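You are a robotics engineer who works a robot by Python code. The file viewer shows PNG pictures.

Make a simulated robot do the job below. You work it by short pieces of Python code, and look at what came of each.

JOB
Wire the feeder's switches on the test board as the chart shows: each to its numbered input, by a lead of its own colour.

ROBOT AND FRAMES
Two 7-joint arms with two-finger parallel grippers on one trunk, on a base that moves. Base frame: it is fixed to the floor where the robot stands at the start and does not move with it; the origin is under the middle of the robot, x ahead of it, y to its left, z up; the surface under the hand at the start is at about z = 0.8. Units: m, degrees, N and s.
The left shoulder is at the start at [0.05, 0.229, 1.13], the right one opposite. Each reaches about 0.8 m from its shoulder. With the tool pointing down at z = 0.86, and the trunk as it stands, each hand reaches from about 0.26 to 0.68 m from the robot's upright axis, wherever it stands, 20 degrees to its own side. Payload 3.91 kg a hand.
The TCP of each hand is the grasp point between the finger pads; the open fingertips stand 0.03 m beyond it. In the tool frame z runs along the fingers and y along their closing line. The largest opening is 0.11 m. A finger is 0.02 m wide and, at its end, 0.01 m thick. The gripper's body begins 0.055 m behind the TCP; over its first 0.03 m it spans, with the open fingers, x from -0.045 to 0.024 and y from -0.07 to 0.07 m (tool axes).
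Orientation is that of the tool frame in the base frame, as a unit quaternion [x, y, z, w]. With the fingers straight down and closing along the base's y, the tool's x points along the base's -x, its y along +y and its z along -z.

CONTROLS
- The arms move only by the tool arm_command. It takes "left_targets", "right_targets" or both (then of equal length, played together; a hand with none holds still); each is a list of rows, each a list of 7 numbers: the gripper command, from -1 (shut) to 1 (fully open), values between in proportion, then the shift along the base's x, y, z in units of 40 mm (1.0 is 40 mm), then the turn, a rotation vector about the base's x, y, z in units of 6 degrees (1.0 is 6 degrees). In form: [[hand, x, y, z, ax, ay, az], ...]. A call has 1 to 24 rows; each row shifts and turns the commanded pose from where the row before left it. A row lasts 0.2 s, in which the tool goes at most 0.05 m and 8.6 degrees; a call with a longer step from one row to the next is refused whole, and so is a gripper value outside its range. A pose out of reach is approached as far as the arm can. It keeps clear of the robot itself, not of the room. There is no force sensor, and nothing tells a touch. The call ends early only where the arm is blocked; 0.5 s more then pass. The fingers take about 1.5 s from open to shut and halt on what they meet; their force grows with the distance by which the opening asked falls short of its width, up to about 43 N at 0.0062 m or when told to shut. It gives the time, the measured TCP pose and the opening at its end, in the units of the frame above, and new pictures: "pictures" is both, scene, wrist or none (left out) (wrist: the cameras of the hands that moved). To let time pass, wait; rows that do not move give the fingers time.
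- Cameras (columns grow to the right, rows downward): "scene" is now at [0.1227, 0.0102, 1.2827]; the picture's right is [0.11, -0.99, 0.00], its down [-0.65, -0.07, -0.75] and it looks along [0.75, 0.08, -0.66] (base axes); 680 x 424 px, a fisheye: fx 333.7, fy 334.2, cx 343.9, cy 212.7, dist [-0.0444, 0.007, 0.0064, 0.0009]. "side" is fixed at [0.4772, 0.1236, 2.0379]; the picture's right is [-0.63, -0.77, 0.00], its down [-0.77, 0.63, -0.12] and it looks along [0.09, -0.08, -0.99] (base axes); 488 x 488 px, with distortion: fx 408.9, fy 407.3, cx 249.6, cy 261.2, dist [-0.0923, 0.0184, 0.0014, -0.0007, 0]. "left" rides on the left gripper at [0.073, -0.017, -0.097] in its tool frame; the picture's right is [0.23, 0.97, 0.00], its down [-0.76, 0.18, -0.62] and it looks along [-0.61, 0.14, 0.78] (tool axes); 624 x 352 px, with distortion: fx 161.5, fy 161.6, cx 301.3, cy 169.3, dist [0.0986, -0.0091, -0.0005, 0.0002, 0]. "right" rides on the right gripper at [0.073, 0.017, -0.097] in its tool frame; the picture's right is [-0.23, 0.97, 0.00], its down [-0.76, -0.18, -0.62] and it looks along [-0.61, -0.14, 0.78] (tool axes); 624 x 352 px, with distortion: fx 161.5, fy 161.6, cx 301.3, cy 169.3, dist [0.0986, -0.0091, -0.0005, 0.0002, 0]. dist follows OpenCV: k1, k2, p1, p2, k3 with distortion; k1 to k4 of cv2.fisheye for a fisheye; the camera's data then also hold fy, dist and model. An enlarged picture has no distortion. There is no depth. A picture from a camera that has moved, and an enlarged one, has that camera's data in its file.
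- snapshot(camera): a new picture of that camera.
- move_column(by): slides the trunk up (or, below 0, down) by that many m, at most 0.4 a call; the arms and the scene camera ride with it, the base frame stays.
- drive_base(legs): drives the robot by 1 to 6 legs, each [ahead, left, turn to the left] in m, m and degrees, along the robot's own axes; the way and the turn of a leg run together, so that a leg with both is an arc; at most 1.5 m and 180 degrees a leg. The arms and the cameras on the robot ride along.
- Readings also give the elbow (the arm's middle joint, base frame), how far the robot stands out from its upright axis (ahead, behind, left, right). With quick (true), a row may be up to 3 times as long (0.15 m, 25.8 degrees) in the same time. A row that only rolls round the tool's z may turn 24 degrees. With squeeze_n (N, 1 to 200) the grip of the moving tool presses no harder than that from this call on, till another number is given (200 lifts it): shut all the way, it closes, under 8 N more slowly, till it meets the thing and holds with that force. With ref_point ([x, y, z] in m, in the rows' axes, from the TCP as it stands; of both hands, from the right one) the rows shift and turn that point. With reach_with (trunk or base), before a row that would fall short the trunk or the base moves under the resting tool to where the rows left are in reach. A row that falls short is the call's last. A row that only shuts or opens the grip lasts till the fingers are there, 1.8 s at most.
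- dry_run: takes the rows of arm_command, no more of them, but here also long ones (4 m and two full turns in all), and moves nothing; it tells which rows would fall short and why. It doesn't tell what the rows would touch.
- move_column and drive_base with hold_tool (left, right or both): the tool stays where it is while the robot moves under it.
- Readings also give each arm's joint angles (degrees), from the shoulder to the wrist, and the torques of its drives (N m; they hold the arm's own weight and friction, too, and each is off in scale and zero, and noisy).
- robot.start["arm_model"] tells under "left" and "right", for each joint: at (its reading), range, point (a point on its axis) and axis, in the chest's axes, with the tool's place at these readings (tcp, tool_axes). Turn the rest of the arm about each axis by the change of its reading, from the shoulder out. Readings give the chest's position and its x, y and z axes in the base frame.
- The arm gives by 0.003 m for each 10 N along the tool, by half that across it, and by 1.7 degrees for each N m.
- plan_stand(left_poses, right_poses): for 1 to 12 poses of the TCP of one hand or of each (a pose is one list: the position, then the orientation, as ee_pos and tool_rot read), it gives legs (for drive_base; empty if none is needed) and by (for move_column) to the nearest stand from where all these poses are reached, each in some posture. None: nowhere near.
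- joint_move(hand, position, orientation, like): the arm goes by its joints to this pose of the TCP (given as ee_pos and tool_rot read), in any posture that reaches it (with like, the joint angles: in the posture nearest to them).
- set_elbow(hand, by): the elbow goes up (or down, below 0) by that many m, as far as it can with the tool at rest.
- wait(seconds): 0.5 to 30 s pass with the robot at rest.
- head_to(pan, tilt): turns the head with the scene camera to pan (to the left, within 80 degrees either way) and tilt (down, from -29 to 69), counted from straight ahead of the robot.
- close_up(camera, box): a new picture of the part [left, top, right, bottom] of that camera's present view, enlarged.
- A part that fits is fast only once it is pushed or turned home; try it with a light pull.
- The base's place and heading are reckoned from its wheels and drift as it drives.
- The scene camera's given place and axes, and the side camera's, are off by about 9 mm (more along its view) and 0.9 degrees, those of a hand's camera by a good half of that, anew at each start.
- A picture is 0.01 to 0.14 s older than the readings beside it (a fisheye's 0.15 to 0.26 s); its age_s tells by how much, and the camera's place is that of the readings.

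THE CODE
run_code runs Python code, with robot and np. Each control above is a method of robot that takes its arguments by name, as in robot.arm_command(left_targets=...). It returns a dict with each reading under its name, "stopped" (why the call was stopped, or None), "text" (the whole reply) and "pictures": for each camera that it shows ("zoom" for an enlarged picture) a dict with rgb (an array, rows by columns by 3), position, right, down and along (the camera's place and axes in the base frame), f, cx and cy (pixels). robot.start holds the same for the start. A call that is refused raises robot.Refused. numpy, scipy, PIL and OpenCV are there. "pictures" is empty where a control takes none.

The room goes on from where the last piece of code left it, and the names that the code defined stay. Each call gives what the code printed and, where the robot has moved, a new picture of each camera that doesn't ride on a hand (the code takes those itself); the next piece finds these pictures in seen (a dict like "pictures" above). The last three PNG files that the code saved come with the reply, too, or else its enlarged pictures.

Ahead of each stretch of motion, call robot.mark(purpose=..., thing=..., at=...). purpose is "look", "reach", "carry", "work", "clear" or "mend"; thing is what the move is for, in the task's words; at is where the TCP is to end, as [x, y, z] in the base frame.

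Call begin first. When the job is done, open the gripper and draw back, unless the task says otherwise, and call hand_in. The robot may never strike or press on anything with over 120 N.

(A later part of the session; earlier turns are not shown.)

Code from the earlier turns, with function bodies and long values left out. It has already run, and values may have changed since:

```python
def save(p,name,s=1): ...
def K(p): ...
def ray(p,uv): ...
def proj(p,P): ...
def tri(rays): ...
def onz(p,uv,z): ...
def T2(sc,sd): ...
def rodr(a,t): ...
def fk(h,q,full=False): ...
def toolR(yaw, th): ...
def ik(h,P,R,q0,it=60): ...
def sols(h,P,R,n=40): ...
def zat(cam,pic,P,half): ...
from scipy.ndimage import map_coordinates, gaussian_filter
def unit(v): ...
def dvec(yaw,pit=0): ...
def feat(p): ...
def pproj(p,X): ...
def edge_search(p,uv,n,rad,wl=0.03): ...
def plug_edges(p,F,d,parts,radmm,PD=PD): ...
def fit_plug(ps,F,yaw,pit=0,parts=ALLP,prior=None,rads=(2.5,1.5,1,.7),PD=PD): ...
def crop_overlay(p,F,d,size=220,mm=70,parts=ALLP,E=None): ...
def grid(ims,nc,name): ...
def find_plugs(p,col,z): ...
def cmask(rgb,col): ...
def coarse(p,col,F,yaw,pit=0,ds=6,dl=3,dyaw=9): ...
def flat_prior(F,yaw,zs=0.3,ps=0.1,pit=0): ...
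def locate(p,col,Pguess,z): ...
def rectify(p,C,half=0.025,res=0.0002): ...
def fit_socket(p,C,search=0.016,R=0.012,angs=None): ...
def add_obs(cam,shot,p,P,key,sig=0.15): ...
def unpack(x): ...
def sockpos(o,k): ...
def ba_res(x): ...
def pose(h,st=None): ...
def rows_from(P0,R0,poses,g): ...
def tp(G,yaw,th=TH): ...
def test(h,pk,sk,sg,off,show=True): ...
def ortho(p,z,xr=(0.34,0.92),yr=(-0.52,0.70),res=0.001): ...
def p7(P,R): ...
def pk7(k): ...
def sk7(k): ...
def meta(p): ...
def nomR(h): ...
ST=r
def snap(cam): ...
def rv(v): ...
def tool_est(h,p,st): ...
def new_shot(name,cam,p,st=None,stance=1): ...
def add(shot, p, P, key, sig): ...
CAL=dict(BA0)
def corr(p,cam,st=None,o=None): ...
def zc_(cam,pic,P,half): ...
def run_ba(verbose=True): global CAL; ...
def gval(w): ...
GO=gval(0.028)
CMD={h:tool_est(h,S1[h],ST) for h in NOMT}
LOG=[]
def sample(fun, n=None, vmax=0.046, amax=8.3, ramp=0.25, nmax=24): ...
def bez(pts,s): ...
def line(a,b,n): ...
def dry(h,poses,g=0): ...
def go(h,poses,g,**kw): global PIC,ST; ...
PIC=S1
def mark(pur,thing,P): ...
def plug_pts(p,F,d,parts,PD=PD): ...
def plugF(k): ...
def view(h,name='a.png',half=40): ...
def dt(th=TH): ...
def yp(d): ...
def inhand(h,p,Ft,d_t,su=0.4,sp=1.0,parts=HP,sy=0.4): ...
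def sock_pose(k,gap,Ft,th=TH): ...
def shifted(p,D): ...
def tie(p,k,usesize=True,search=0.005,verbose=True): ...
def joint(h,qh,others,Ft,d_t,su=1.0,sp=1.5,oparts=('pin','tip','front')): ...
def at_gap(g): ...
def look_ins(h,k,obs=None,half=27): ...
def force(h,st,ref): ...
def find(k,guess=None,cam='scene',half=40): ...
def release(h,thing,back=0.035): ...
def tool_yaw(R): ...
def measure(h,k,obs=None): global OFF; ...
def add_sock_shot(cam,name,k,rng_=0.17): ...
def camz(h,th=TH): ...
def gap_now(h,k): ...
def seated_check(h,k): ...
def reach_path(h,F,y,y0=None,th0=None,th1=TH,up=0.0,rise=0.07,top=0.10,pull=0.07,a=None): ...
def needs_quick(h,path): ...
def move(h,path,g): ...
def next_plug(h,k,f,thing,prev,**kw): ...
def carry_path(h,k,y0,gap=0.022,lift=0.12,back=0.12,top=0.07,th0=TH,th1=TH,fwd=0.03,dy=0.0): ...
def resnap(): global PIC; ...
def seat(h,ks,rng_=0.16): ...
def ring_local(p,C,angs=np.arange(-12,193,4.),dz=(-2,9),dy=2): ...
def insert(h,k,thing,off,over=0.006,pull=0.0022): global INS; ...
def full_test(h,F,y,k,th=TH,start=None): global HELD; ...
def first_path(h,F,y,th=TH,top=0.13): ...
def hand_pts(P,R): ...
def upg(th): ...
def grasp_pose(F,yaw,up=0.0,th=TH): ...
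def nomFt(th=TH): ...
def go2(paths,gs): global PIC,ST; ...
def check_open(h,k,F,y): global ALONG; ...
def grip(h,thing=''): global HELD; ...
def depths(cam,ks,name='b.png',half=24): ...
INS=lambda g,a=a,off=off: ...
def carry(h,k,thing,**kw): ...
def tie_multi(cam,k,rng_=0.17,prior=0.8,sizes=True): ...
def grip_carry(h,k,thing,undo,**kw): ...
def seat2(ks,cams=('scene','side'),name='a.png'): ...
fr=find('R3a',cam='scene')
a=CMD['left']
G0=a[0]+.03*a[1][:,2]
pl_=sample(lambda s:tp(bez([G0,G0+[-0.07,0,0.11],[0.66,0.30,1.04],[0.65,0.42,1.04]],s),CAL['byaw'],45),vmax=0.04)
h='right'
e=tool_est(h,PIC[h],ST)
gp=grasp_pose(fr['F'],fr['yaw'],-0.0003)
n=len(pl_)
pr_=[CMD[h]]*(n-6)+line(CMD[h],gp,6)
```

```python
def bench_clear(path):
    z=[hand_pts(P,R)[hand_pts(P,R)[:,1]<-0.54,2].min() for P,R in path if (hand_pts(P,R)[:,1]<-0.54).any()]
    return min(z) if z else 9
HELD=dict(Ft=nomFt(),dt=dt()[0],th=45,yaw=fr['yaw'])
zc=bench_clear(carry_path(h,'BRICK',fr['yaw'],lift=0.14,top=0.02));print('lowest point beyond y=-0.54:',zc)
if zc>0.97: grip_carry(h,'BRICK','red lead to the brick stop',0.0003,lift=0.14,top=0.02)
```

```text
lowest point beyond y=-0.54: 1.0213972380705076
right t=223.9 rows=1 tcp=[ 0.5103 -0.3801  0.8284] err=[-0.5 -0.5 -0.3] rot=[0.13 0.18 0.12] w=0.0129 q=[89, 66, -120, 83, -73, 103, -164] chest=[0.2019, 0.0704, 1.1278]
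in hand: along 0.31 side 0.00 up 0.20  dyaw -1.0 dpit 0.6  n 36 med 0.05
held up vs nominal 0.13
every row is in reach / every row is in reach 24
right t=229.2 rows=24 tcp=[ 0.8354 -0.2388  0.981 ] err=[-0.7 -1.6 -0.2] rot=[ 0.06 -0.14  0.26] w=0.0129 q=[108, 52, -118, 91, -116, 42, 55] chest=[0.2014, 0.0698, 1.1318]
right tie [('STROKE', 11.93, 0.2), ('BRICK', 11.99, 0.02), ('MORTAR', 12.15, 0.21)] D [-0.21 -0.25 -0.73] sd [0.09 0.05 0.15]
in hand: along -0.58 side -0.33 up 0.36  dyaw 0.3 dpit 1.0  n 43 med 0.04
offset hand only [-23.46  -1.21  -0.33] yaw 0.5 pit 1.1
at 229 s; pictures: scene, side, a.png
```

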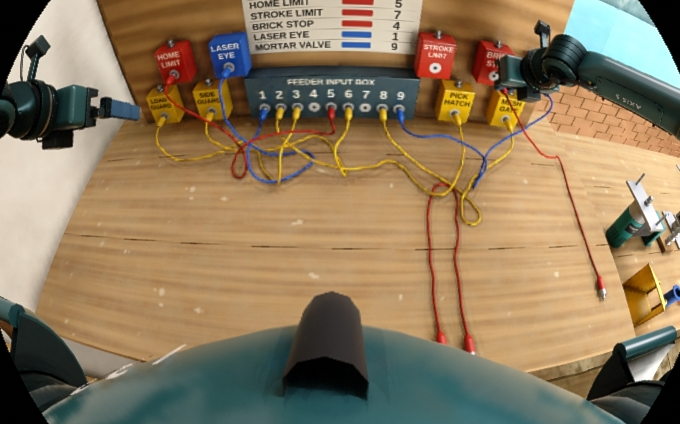

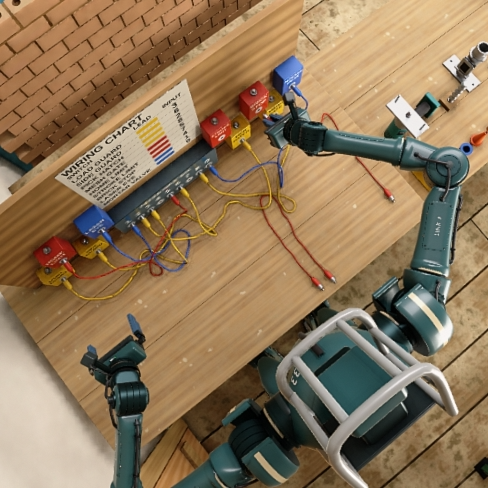

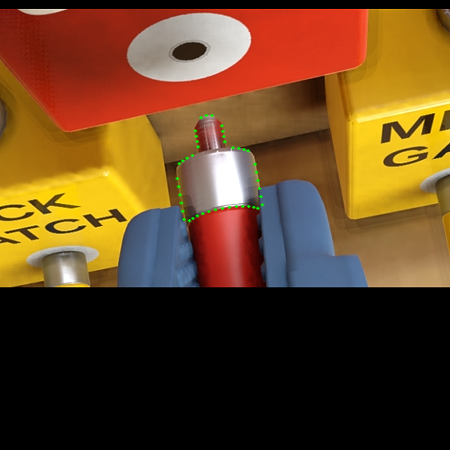

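```python
ok=insert(h,'BRICK','plug the red lead into the brick stop',OFF-[0,0,0.0002],over=0.007)
depths(h,['PICK','MESH','BRICK','MORTAR'],'b.png')
fr2=find('R3b',cam='scene');print(full_test(h,fr2['F'],fr2['yaw'],'4'))
save(zc_('scene',corr(PIC['scene'],'scene'),np.array([.82,0.12,.83]),55),'c.png',1.2)
```

```text
right t=230.6 rows=6 tcp=[ 0.8594 -0.2374  0.9816] err=[-7.2 -1.4 -0.1] rot=[0.09 0.44 0.2 ] w=0.0129 q=[106, 48, -117, 83, -111, 41, 50] chest=[0.1999, 0.0715, 1.1327]
force [11.9 -0.  -0.7]
gap 0.08 side -0.01 slip -0.07 ring R 12.04 inl 1.00 n 20
right t=231.3 rows=2 tcp=[ 0.8589 -0.2377  0.9813] err=[ 1.5 -1.7 -0.4] rot=[-0.07 -0.28  0.14] w=0.0129 q=[106, 48, -117, 84, -113, 41, 52] chest=[0.2031, 0.0707, 1.1321]
force [-7.6  0.4  2.8]
gap 0.13 side -0.02 slip -0.07 ring R 12.04 inl 1.00 n 20
HOLDS
PICK [-0.59 -0.7  -0.01] n 11 ring 11.49 0.85
MESH [-0.48 -0.13  0.  ] n 20 ring 12.08 1.0
BRICK [-0.37 -0.06 -0.  ] n 21 ring 11.98 1.0
MORTAR [-0.45  0.08 -0.  ] n 23 ring 12.1 1.0
R3b scene [ 0.4715 -0.422   0.8061] 176.0 moved [-0. -1.  0.] n 51 0.08
('every row is in reach', 9, 23)
at 231 s; pictures: scene, side, a.png, b.png, c.png
```

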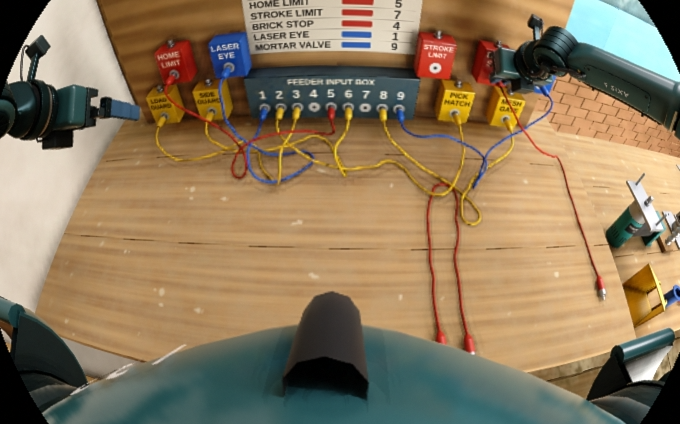

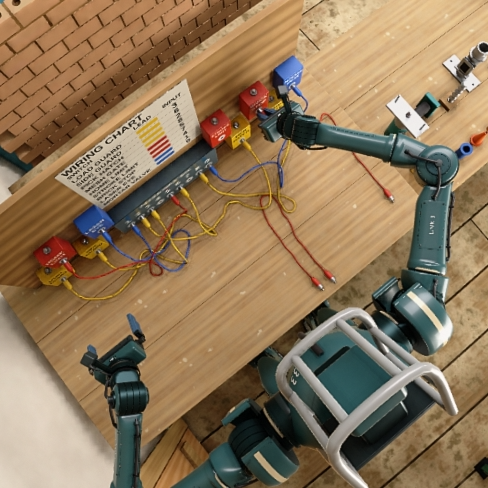

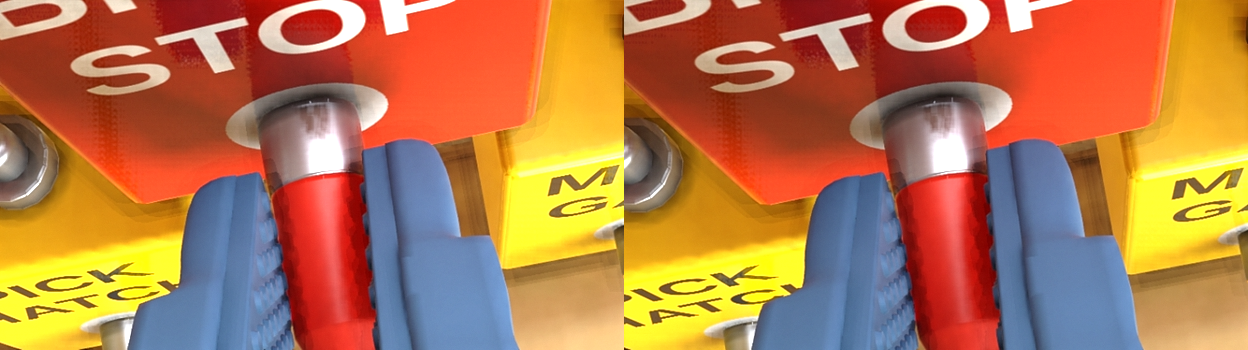

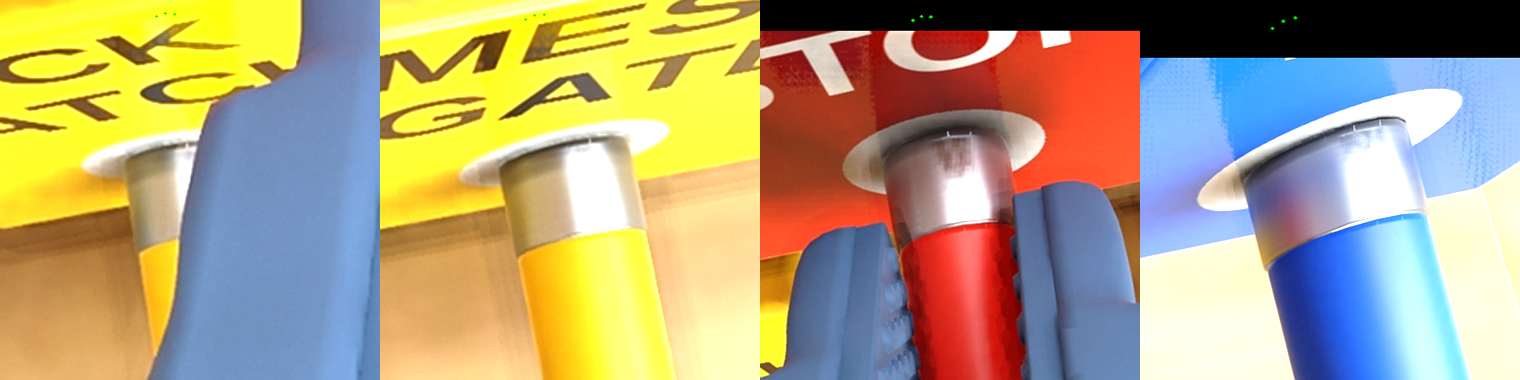

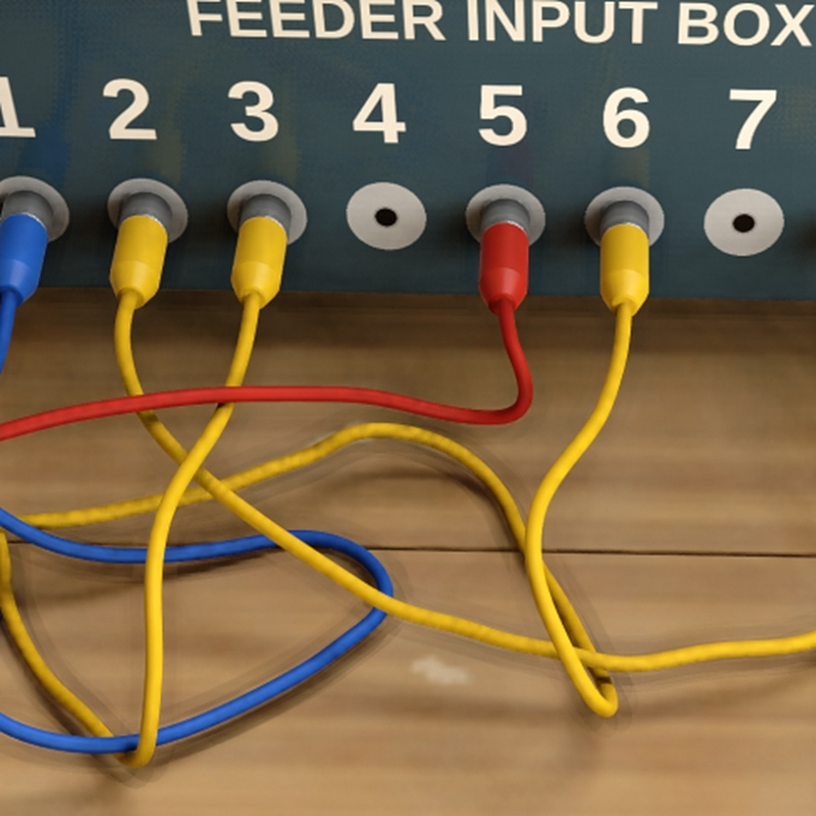

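```python
def cable3d(col,y,xr=(0.70,0.86),zr=(0.80,0.93),cams=('scene','side'),P=None,half={'scene':50,'side':30,'left':45,'right':45},zs=None):
    X,Zg=np.meshgrid(np.arange(*xr,.001),np.arange(*zr,.001));pts=np.c_[X.ravel(),np.full(X.size,y),Zg.ravel()];s=np.ones(len(pts))
    for p in zs:
        m=gaussian_filter(cmask(p['rgb'],col).astype(float),1.0);uv=pproj(p,pts);s*=map_coordinates(m,uv.T[::-1],order=1)
    ok=s>0.5
    from scipy.ndimage import label
    lab,n=label(ok.reshape(X.shape));return [(round(float(X[lab==i].mean()),3),round(float(Zg[lab==i].mean()),3)) for i in range(1,n+1)]
Pq=np.array([.8,.13,.85]);zs=[zc_('scene',corr(PIC['scene'],'scene'),Pq,50),zc_('side',corr(PIC['side'],'side'),Pq,34)]
for y in(0.21,0.19,0.17,0.15,0.134,0.12,0.105): print(y,'red',cable3d('R',y,zs=zs))
save(zs[1],'a.png',1.6);save(PIC['left'],'b.png',1.6)
```

```text
0.21 red [(0.798, 0.856), (0.794, 0.861)]
0.19 red [(0.806, 0.854), (0.802, 0.859)]
0.17 red [(0.816, 0.848), (0.812, 0.853)]
0.15 red [(0.824, 0.842), (0.82, 0.847)]
0.134 red [(0.828, 0.837)]
0.12 red [(0.831, 0.831)]
0.105 red [(0.836, 0.822), (0.833, 0.827)]
at 231 s; pictures: a.png, b.png
```

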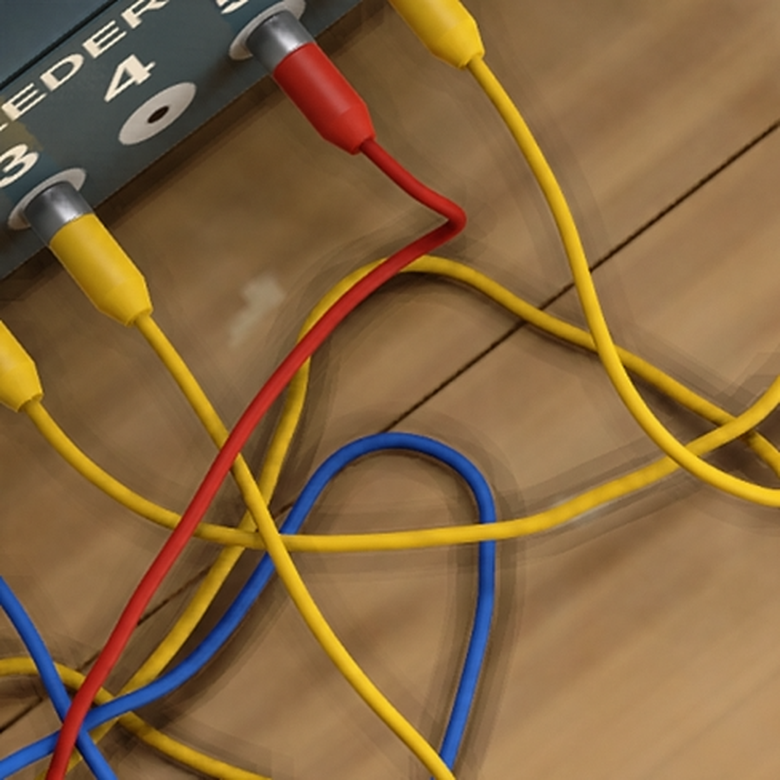

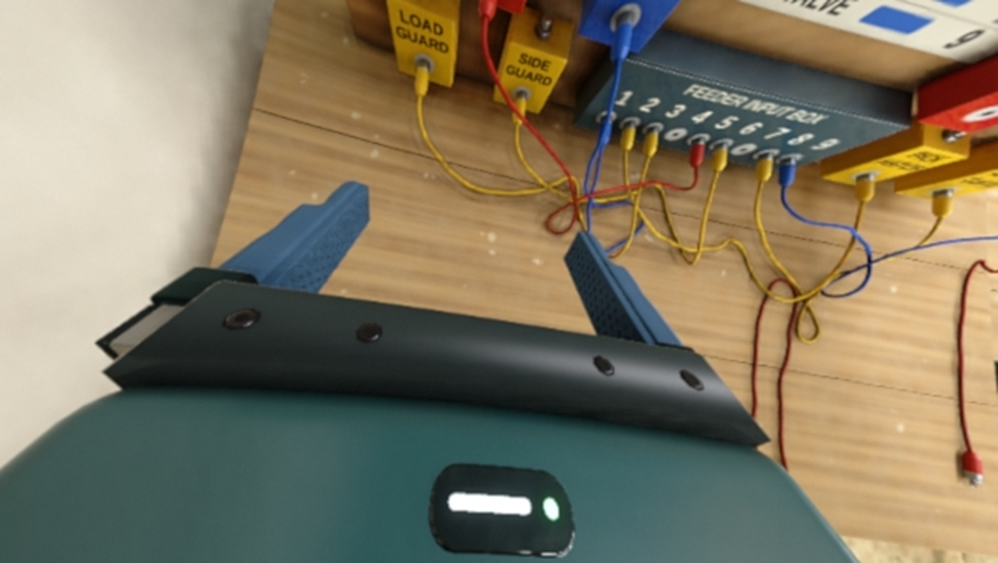

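```python
CMD[h]=(CMD[h][0]+[-0.0003,-0.001,-0.0002],CMD[h][1])
a=CMD[h];b=(a[0]-0.035*a[1][:,2],a[1]);kw=dict(rise=0.0,top=0.15,up=-0.0003)
pp=reach_path(h,fr2['F'],fr2['yaw'],a=b,**kw);zc=bench_clear(pp);print(zc,len(pp))
if zc>0.97:
    f=next_plug(h,'R3b',fr2,'red lead, plug for input 4','brick stop plug',**kw)
    if f: CMD[h]=(CMD[h][0]+[0,0,0.0003],CMD[h][1])
```

```text
0.9757259331816115 24
every row is in reach 24
right t=232.8 rows=4 tcp=[ 0.8329 -0.2372  1.0055] err=[ 0.6 -0.2 -0.7] rot=[-0.07 -0.3   0.19] w=0.0279 q=[111, 52, -118, 92, -113, 45, 54] chest=[0.2009, 0.07, 1.1296]
right t=238.0 rows=24 tcp=[ 0.5071 -0.423   0.8281] err=[-0.5  1.5 -0.2] rot=[0.2  0.13 0.3 ] w=0.0283 q=[85, 69, -115, 76, -77, 105, -171] chest=[0.2007, 0.07, 1.13]
plug vs fingers: along 1.2 side -0.9 up 0.7 dyaw -1.7 n 41
at 238 s; pictures: scene, side, a.png
```

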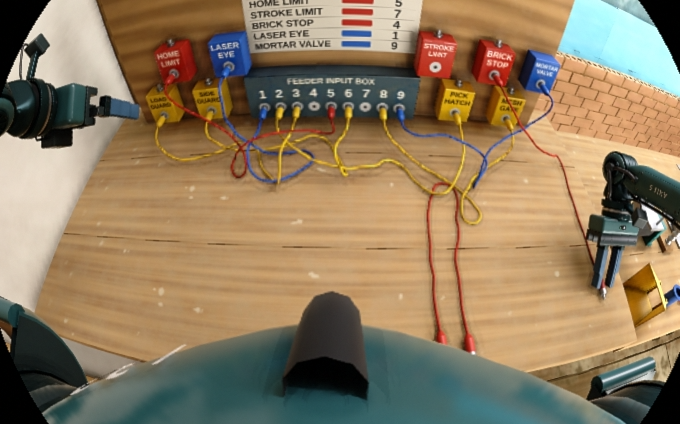

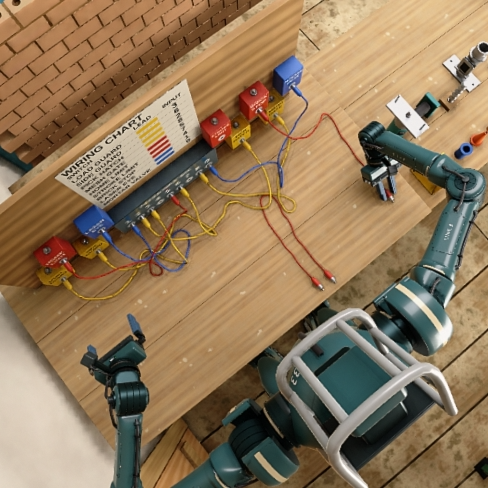

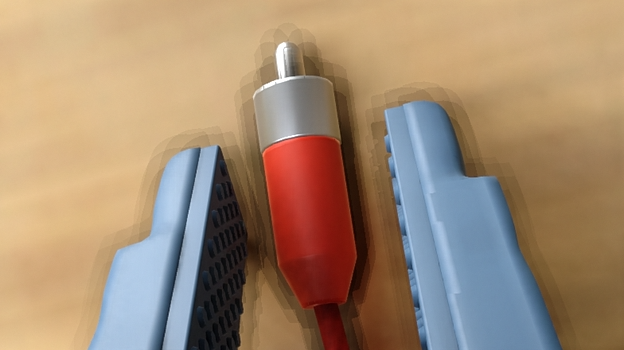

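```python
HELD=dict(Ft=nomFt(),dt=dt()[0],th=45,yaw=fr2['yaw'])
kw=dict(lift=0.17,top=0.11,back=0.11);pp=carry_path(h,'4',fr2['yaw'],**kw);zc=bench_clear(pp);print('lowest point beyond y=-0.54:',zc,len(pp))
if zc>0.97:
    okg=grip(h);CMD[h]=(CMD[h][0]+[0,0,-0.0003],CMD[h][1]);HELD['dt']=dt(HELD['th'])[0];HELD['Ft'][1]=0
    if okg and carry(h,'4','red lead to input 4',**kw): measure(h,'4',['left'])
```

```text
lowest point beyond y=-0.54: 0.9948813963294212 24
right t=238.7 rows=1 tcp=[ 0.5071 -0.4231  0.828 ] err=[-0.5  1.4 -0.5] rot=[0.14 0.14 0.32] w=0.0129 q=[85, 69, -115, 76, -77, 105, -171] chest=[0.2007, 0.07, 1.13]
in hand: along 0.35 side 0.19 up 0.12  dyaw -1.3 dpit 0.6  n 38 med 0.03
held up vs nominal 0.34
every row is in reach / every row is in reach 24
right t=243.9 rows=24 tcp=[0.836  0.1327 0.8693] err=[-0.6 -1.2 -1.7] rot=[ 0.03 -0.32  0.43] w=0.0129 q=[84, -4, -108, 59, -134, 59, 84] chest=[0.2016, 0.07, 1.1318]
right tie [('1', 12.03, 0.09), ('2', 12.02, 0.05), ('3', 12.03, 0.05), ('4', 11.97, 0.01), ('5', 12.16, 0.08), ('6', 12.12, 0.1), ('7', 11.98, 0.1), ('8', 12.19, 0.05)] D [ 0.28  0.47 -0.15] sd [0.08 0.04 0.12]
in hand: along -0.78 side -0.21 up 0.35  dyaw -0.2 dpit 0.9  n 37 med 0.11
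offset hand only [-23.02  -0.17  -1.13] yaw 0.2 pit 1.3
left tie [('2', 12.12, 0.04), ('3', 12.11, 0.07), ('4', 12.0, 0.04), ('5', 12.34, 0.26), ('6', 12.3, 0.31)] D [0.11 0.58 0.37] sd [0.35 0.37 0.41]
joint: along -0.67 side -0.32 up 0.17  yaw 0.5 pit 1.4  n 54 med 0.10
offset joint left [-22.91  -0.02  -1.3 ]
at 244 s; pictures: scene, side, a.png
```

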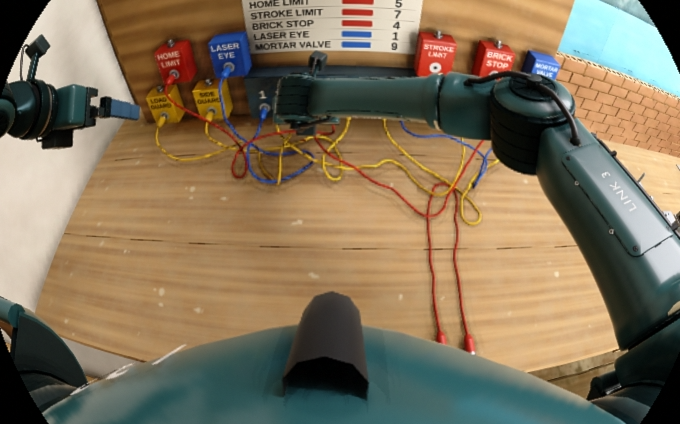

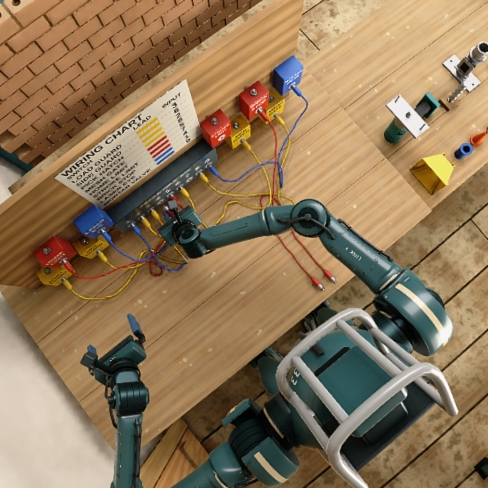

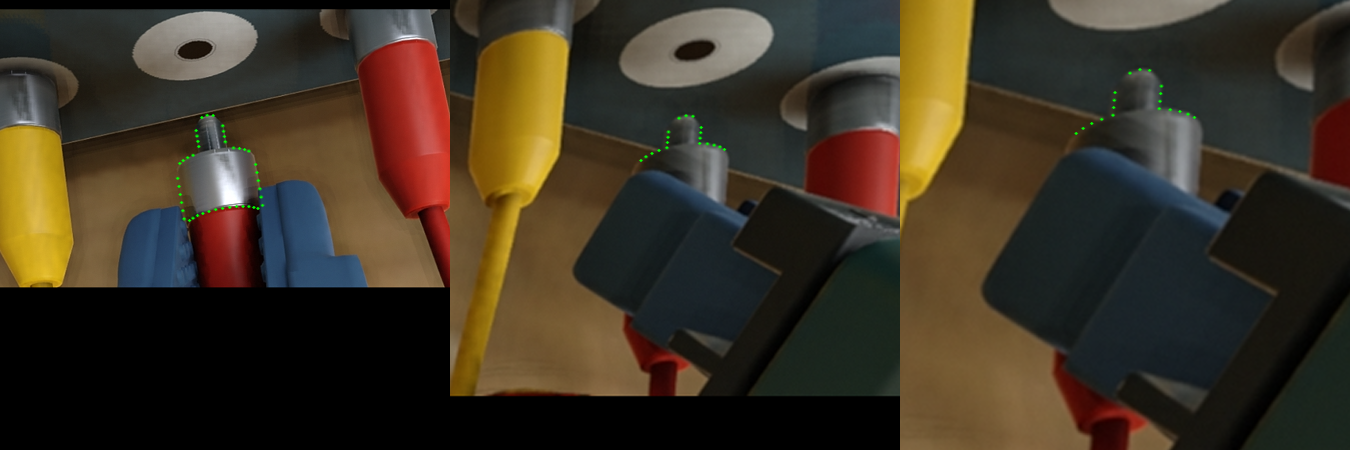

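```python
ok=insert(h,'4','plug the red lead into input 4',np.array([-22.95,-0.1,-1.25])/1000,over=0.007)
f2a=find('R2a',cam='side',half=28);f2b=find('R2b',guess=[0.395,-0.12],cam='side',half=28)
print(full_test(h,f2a['F'],f2a['yaw'],'7'));print(full_test(h,f2b['F'],f2b['yaw'],'7'))
save(zc_('scene',corr(PIC['scene'],'scene'),np.array([.72,-0.08,.8]),75),'b.png',1.2)
```

```text
right t=245.4 rows=6 tcp=[0.8592 0.1339 0.8713] err=[-7.4 -0.  -1. ] rot=[-0.13  0.47 -0.15] w=0.0129 q=[83, -8, -106, 48, -130, 56, 77] chest=[0.1999, 0.0702, 1.1318]
force [15.   6.7 -1. ]
gap -0.02 side -0.03 slip -0.05 ring R 11.96 inl 1.00 n 22
right t=246.2 rows=2 tcp=[0.8592 0.1337 0.871 ] err=[ 1.7 -0.3 -1.2] rot=[-0.22 -0.17  0.16] w=0.0129 q=[83, -7, -107, 50, -132, 56, 79] chest=[0.2017, 0.0703, 1.1322]
force [-1.9  2.4  0.4]
gap 0.03 side -0.02 slip -0.05 ring R 11.95 inl 1.00 n 21
HOLDS
R2a side [ 0.4016 -0.0769  0.8061] 183.3 moved [-0.  1.  0.] n 52 0.08
R2b side [ 0.3945 -0.12    0.8061] 183.6 moved [-0.  0.  0.] n 55 0.08
('every row is in reach', 9, 23)
('every row is in reach', 9, 23)
at 246 s; pictures: scene, side, a.png, b.png
```

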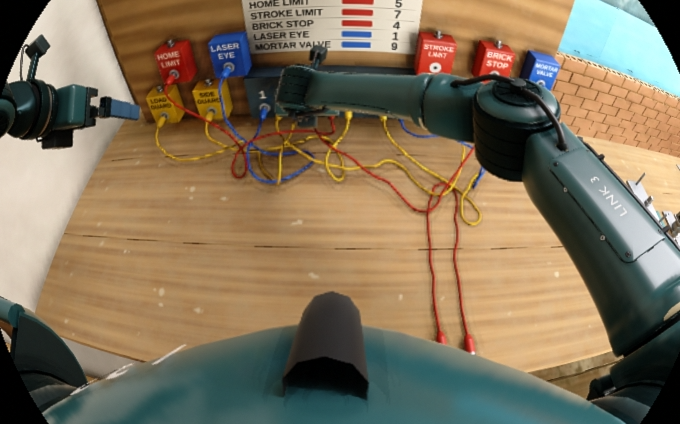

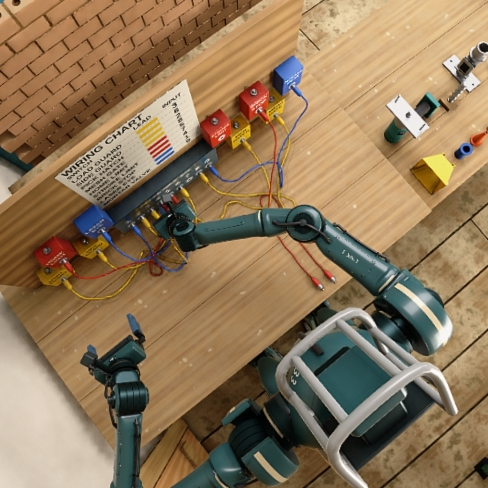

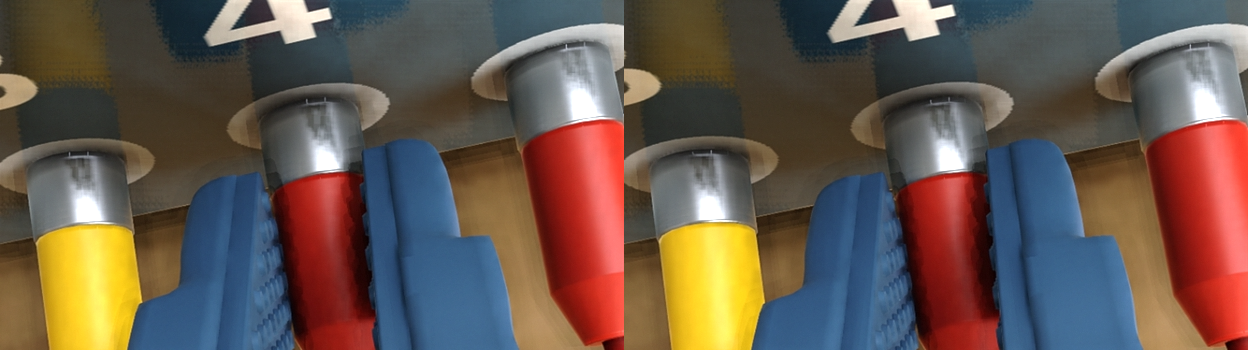

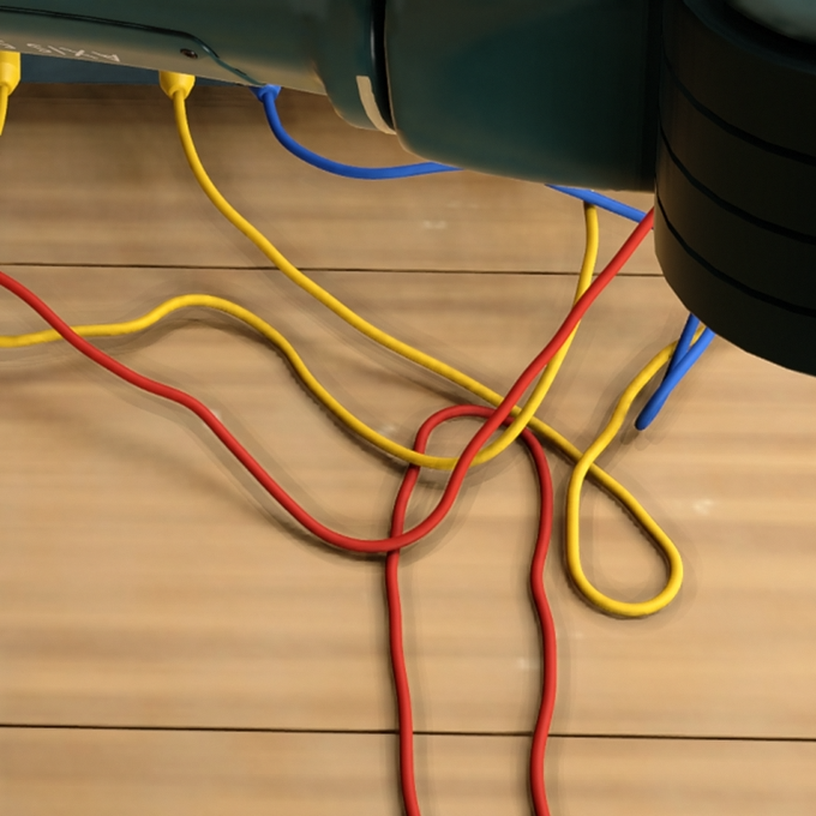

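```python
f=next_plug(h,'R2a',f2a,'red lead, plug for input 7','input 4 plug',rise=0.12,top=0.11,up=-0.0002)
if f: CMD[h]=(CMD[h][0]+[0,0,0.0002],CMD[h][1])
```

```text
every row is in reach 24
right t=247.7 rows=4 tcp=[0.8329 0.1345 0.8962] err=[ 0.2  0.5 -0.8] rot=[-0.18 -0.26  0.13] w=0.0277 q=[87, -3, -106, 62, -132, 62, 84] chest=[0.2007, 0.0702, 1.1313]
right t=252.8 rows=24 tcp=[ 0.4379 -0.0741  0.8283] err=[ 0.2  0.7 -0. ] rot=[0.18 0.4  0.45] w=0.0277 q=[79, 38, -110, 112, -66, 85, -115] chest=[0.2006, 0.0702, 1.1303]
plug vs fingers: along 1.2 side -0.6 up 0.4 dyaw -1.3 n 42
at 253 s; pictures: scene, side, a.png
```

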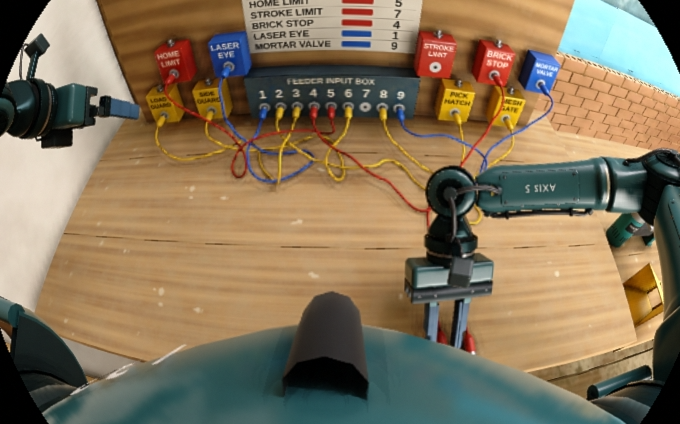

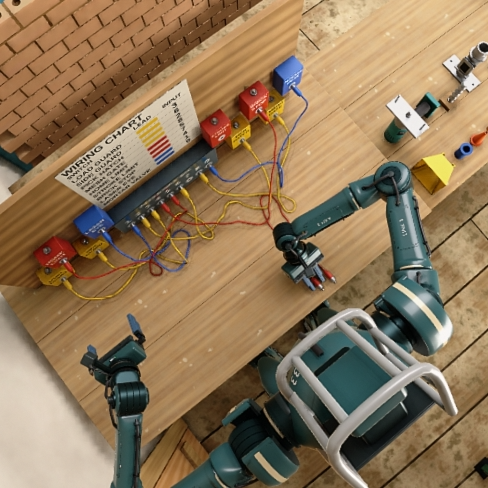

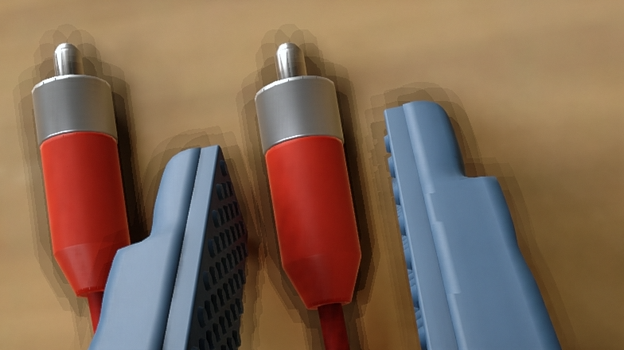

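```python
okg=grip(h);CMD[h]=(CMD[h][0]+[0,0,-0.0002],CMD[h][1]);HELD['dt']=dt(HELD['th'])[0];HELD['Ft'][1]=0
if okg and carry(h,'7','red lead to input 7',lift=0.14,top=0.10,back=0.11,fwd=0.04): measure(h,'7',['left'])
```

```text
right t=253.6 rows=1 tcp=[ 0.4376 -0.0742  0.8286] err=[-0.2  0.5  0.1] rot=[0.   0.52 0.45] w=0.0121 q=[79, 38, -110, 112, -65, 86, -115] chest=[0.2006, 0.0701, 1.1302]
in hand: along 0.89 side 0.06 up 0.22  dyaw -1.5 dpit 0.5  n 40 med 0.05
held up vs nominal -0.08
every row is in reach / every row is in reach 24
right t=258.8 rows=24 tcp=[0.8363 0.027  0.8707] err=[ 0.3  1.1 -0.8] rot=[0.07 0.04 0.47] w=0.0122 q=[84, 15, -104, 77, -140, 59, 83] chest=[0.2015, 0.0695, 1.1309]
right tie [('3', 12.02, 0.06), ('4', 12.02, 0.02), ('5', 12.08, 0.05), ('6', 12.02, 0.1), ('7', 11.94, 0.02), ('8', 12.09, 0.08), ('9', 12.11, 0.1)] D [ 0.09  0.4  -0.27] sd [0.1  0.05 0.17]
in hand: along -0.51 side -0.27 up 0.33  dyaw -0.1 dpit 1.3  n 38 med 0.06
offset hand only [-22.13   2.17  -0.63] yaw 0.2 pit 1.2
left tie [('5', 12.3, 0.06), ('6', 12.17, 0.08), ('7', 12.04, 0.03), ('8', 12.36, 0.14), ('9', 12.35, 0.26)] D [ 0.49 -0.1   1.01] sd [0.34 0.48 0.39]
joint: along -0.26 side -0.35 up -0.05  yaw 0.2 pit 1.9  n 51 med 0.08
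offset joint left [-21.88   2.24  -0.95]
at 259 s; pictures: scene, side, a.png
```

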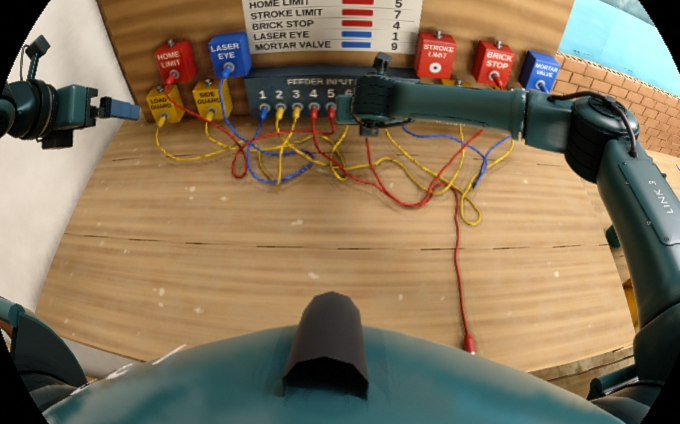

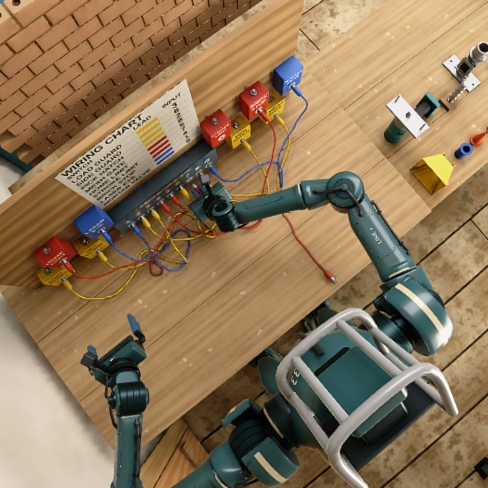

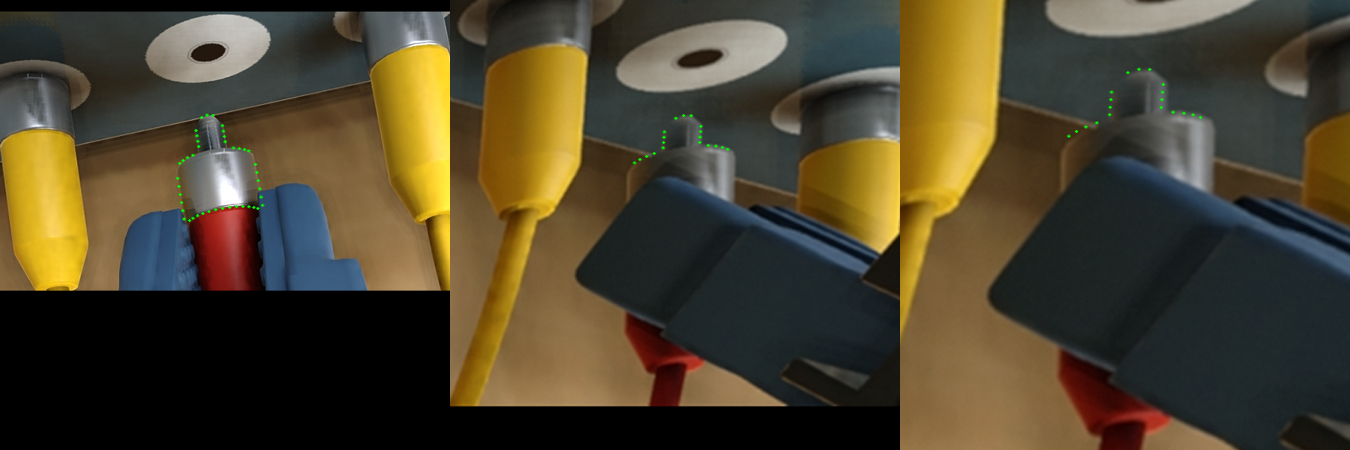

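```python
ok=insert(h,'7','plug the red lead into input 7',np.array([-22.0,2.2,-0.8])/1000,over=0.007)
depths(h,['4','5','6','7','8','9'],'b.png')
```

```text
right t=260.4 rows=6 tcp=[0.859  0.025  0.8708] err=[-5.9  1.3 -1.4] rot=[0.12 0.72 0.43] w=0.0121 q=[83, 13, -103, 69, -136, 56, 77] chest=[0.1989, 0.0708, 1.1311]
force [16.5  2.2 -0.9]
gap -0.06 side -0.00 slip -0.03 ring R 12.00 inl 1.00 n 22
right t=261.1 rows=2 tcp=[0.859  0.0254 0.8715] err=[ 3.2  1.7 -0.7] rot=[ 0.14 -0.15  0.56] w=0.0122 q=[83, 13, -103, 71, -138, 56, 79] chest=[0.2027, 0.0707, 1.1314]
force [-3.2  0.1  0.5]
gap -0.01 side 0.00 slip -0.03 ring R 12.00 inl 1.00 n 21
HOLDS
4 [-0.23  0.03  0.01] n 22 ring 11.91 0.98
5 [-0.37 -0.12 -0.  ] n 20 ring 11.96 1.0
6 [-0.23 -0.11 -0.  ] n 18 ring 11.88 1.0
7 [-0.24 -0.04 -0.  ] n 22 ring 11.9 1.0
8 [-0.66  0.02  0.  ] n 23 ring 11.97 1.0
9 [-0.71 -0.15  0.  ] n 17 ring 11.97 1.0
at 261 s; pictures: scene, side, a.png, b.png
```

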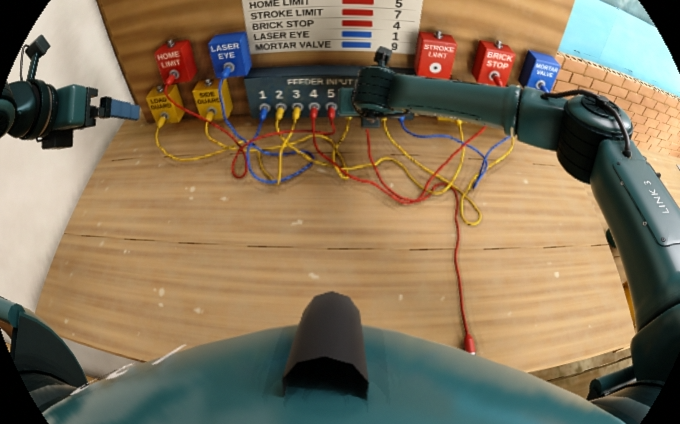

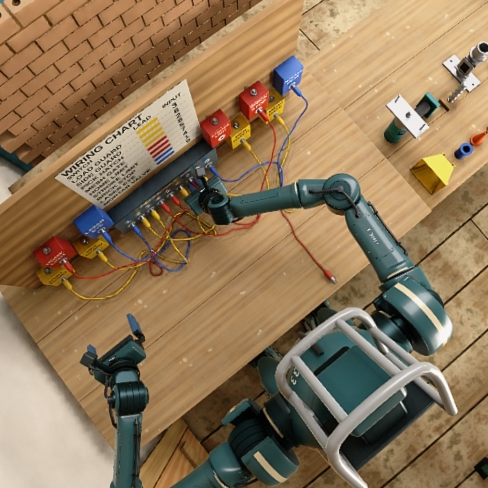

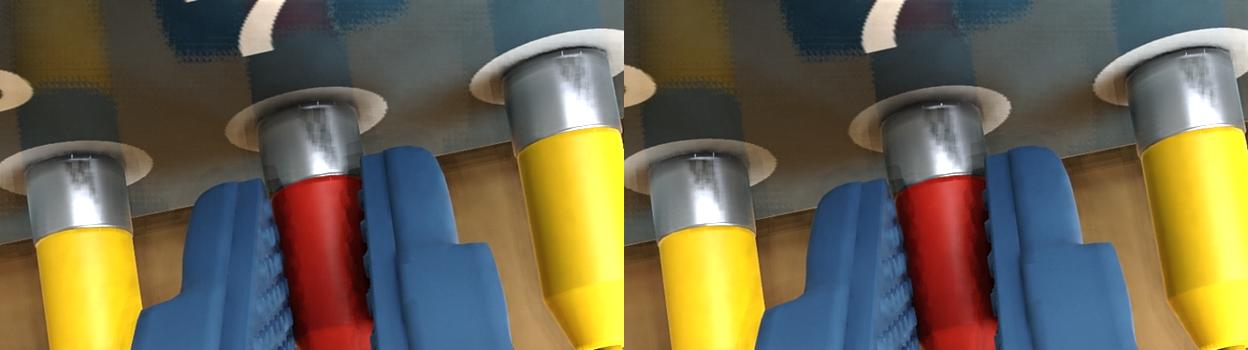

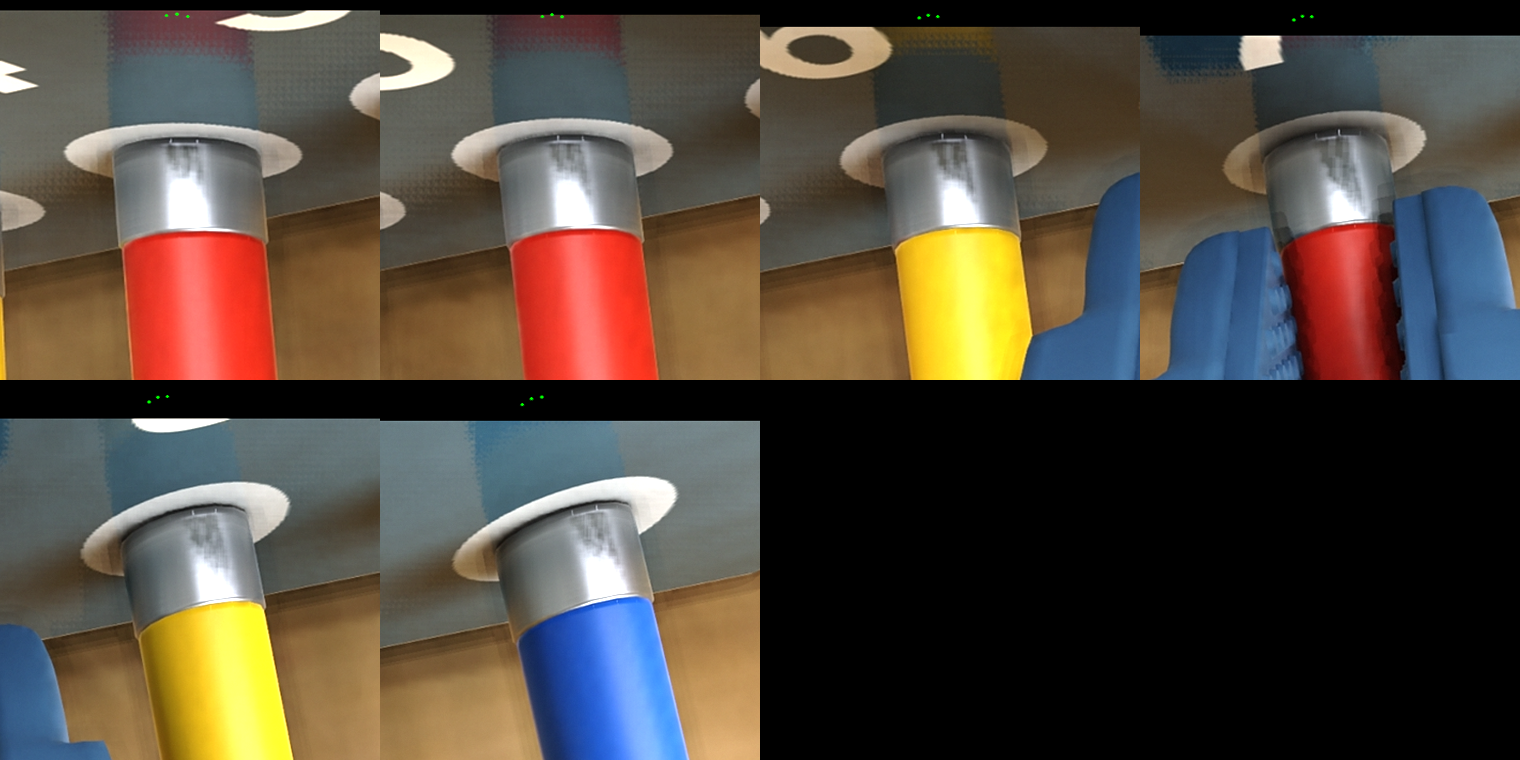

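```python
def hop(h,b,thing):
    a=CMD[h];z=a[1][:,2]
    pts=[a[0],a[0]-0.045*z,b[0]-0.045*z,b[0]]
    up=[(a[0]-0.010*z,a[1]),(a[0]-0.026*z,a[1]),(a[0]-0.031*z+(b[0]-a[0])*.25,a[1]),(b[0]-0.031*z-(b[0]-a[0])*.25,a[1]),(b[0]-0.026*z,a[1]),(b[0]-0.011*z,a[1]),b]
    mark('reach',thing,b[0]);go(h,[a]+up,GO)
def centre_on(h,k):
    pc,D,ob=tie_multi(h,k,0.08);P,R=pc['_tool'];o=(P+D+R@nomFt()-sockpos(CAL,k))*1000;print('grip point off the plug',np.round(o,2));return o/1000
b=INS(0.0);b=(b[0]+[0,-0.036,0],b[1]);hop(h,b,'yellow plug in input 8');o8=centre_on(h,'8');pg=view(h)
```

```text
right t=263.6 rows=8 tcp=[ 0.8579 -0.012   0.8721] err=[-0.1  0.3 -0.1] rot=[-0.44 -0.07  0.53] w=0.0284 q=[84, 19, -104, 75, -138, 54, 78] chest=[0.2019, 0.0698, 1.1315]
right tie [('6', 11.82, 0.1), ('7', 11.83, 0.05), ('8', 11.89, 0.01), ('9', 11.95, 0.11)] D [-0.6  -0.06 -0.13] sd [0.14 0.06 0.34]
grip point off the plug [-2.71 -1.78  0.71]
at 264 s; pictures: scene, side, a.png
```

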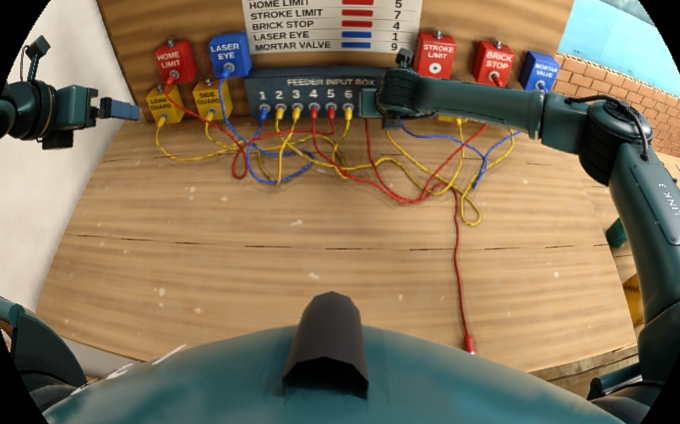

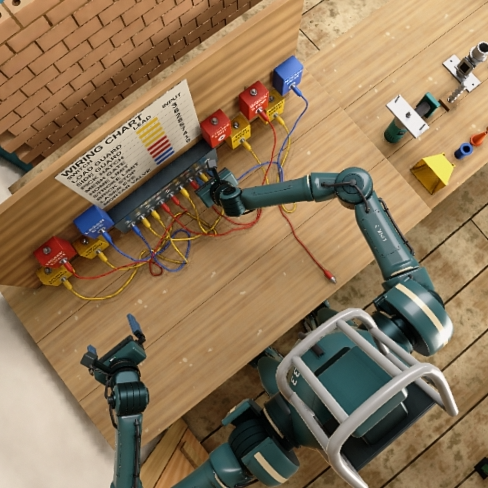

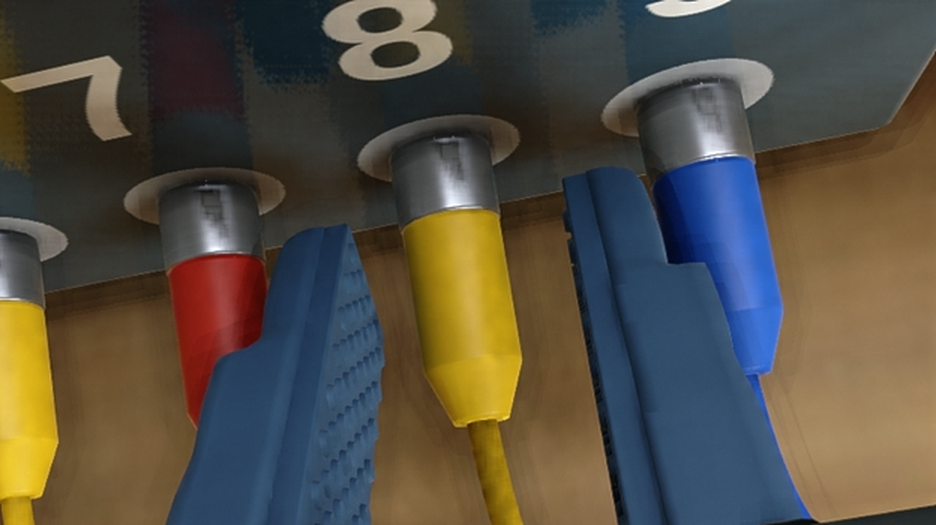

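```python
depths(h,['7','8','9'],'b.png')
def repress(h,k,o,thing,over=0.0085):
    global INS,HELD
    a=(CMD[h][0]+[-o[0]-0.001,-o[1]*0.9,-o[2]-0.0003],CMD[h][1]);ax=dvec(CAL['byaw']);INS=lambda g,a=a:(a[0]-g*ax,a[1])
    mark('work',thing,a[0]);go(h,[a,a],[GO,-1]);ref=LOG[-1][3];HELD=dict(Ft=nomFt()+dt()[0]*.0005,dt=dt()[0],th=45)
    g0=gap_now(h,k)
    go(h,[INS(-.003),INS(-.0065),INS(-over)],-1);print('force',np.round(force(h,ST,ref),1));g1=gap_now(h,k);return g0[0],g1[0]
print(repress(h,'8',o8,'press the yellow plug home in input 8'));depths(h,['7','8','9'],'a.png')
```

```text
7 [-0.27 -0.21 -0.01] n 18 ring 11.84 1.0
8 [-0.59  0.01  0.  ] n 19 ring 11.87 1.0
9 [-0.67 -0.21  0.  ] n 19 ring 11.96 1.0
right t=264.5 rows=2 tcp=[ 0.8595 -0.0109  0.8705] err=[-0.2 -0.2 -0.7] rot=[-0.34 -0.14  0.6 ] w=0.0129 q=[84, 18, -104, 74, -138, 54, 78] chest=[0.202, 0.0697, 1.1314]
gap 0.57 side -0.01 slip -0.38 ring R 11.95 inl 1.00 n 22
right t=265.3 rows=3 tcp=[ 0.8603 -0.0104  0.8713] err=[-7.9  0.4  0.1] rot=[-0.53  0.61  0.33] w=0.013 q=[84, 18, -104, 72, -136, 54, 76] chest=[0.1998, 0.0708, 1.1326]
force [16.9  3.6 -2.7]
gap 0.35 side -0.01 slip -0.38 ring R 11.99 inl 1.00 n 22
(np.float64(0.5718397518007512), np.float64(0.3534916043451686))
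7 [-0.31 -0.22 -0.  ] n 19 ring 11.89 1.0
8 [-0.25 -0.01 -0.  ] n 22 ring 11.94 1.0
9 [-0.66 -0.2   0.  ] n 18 ring 12.02 1.0
at 265 s; pictures: scene, side, b.png, a.png
```

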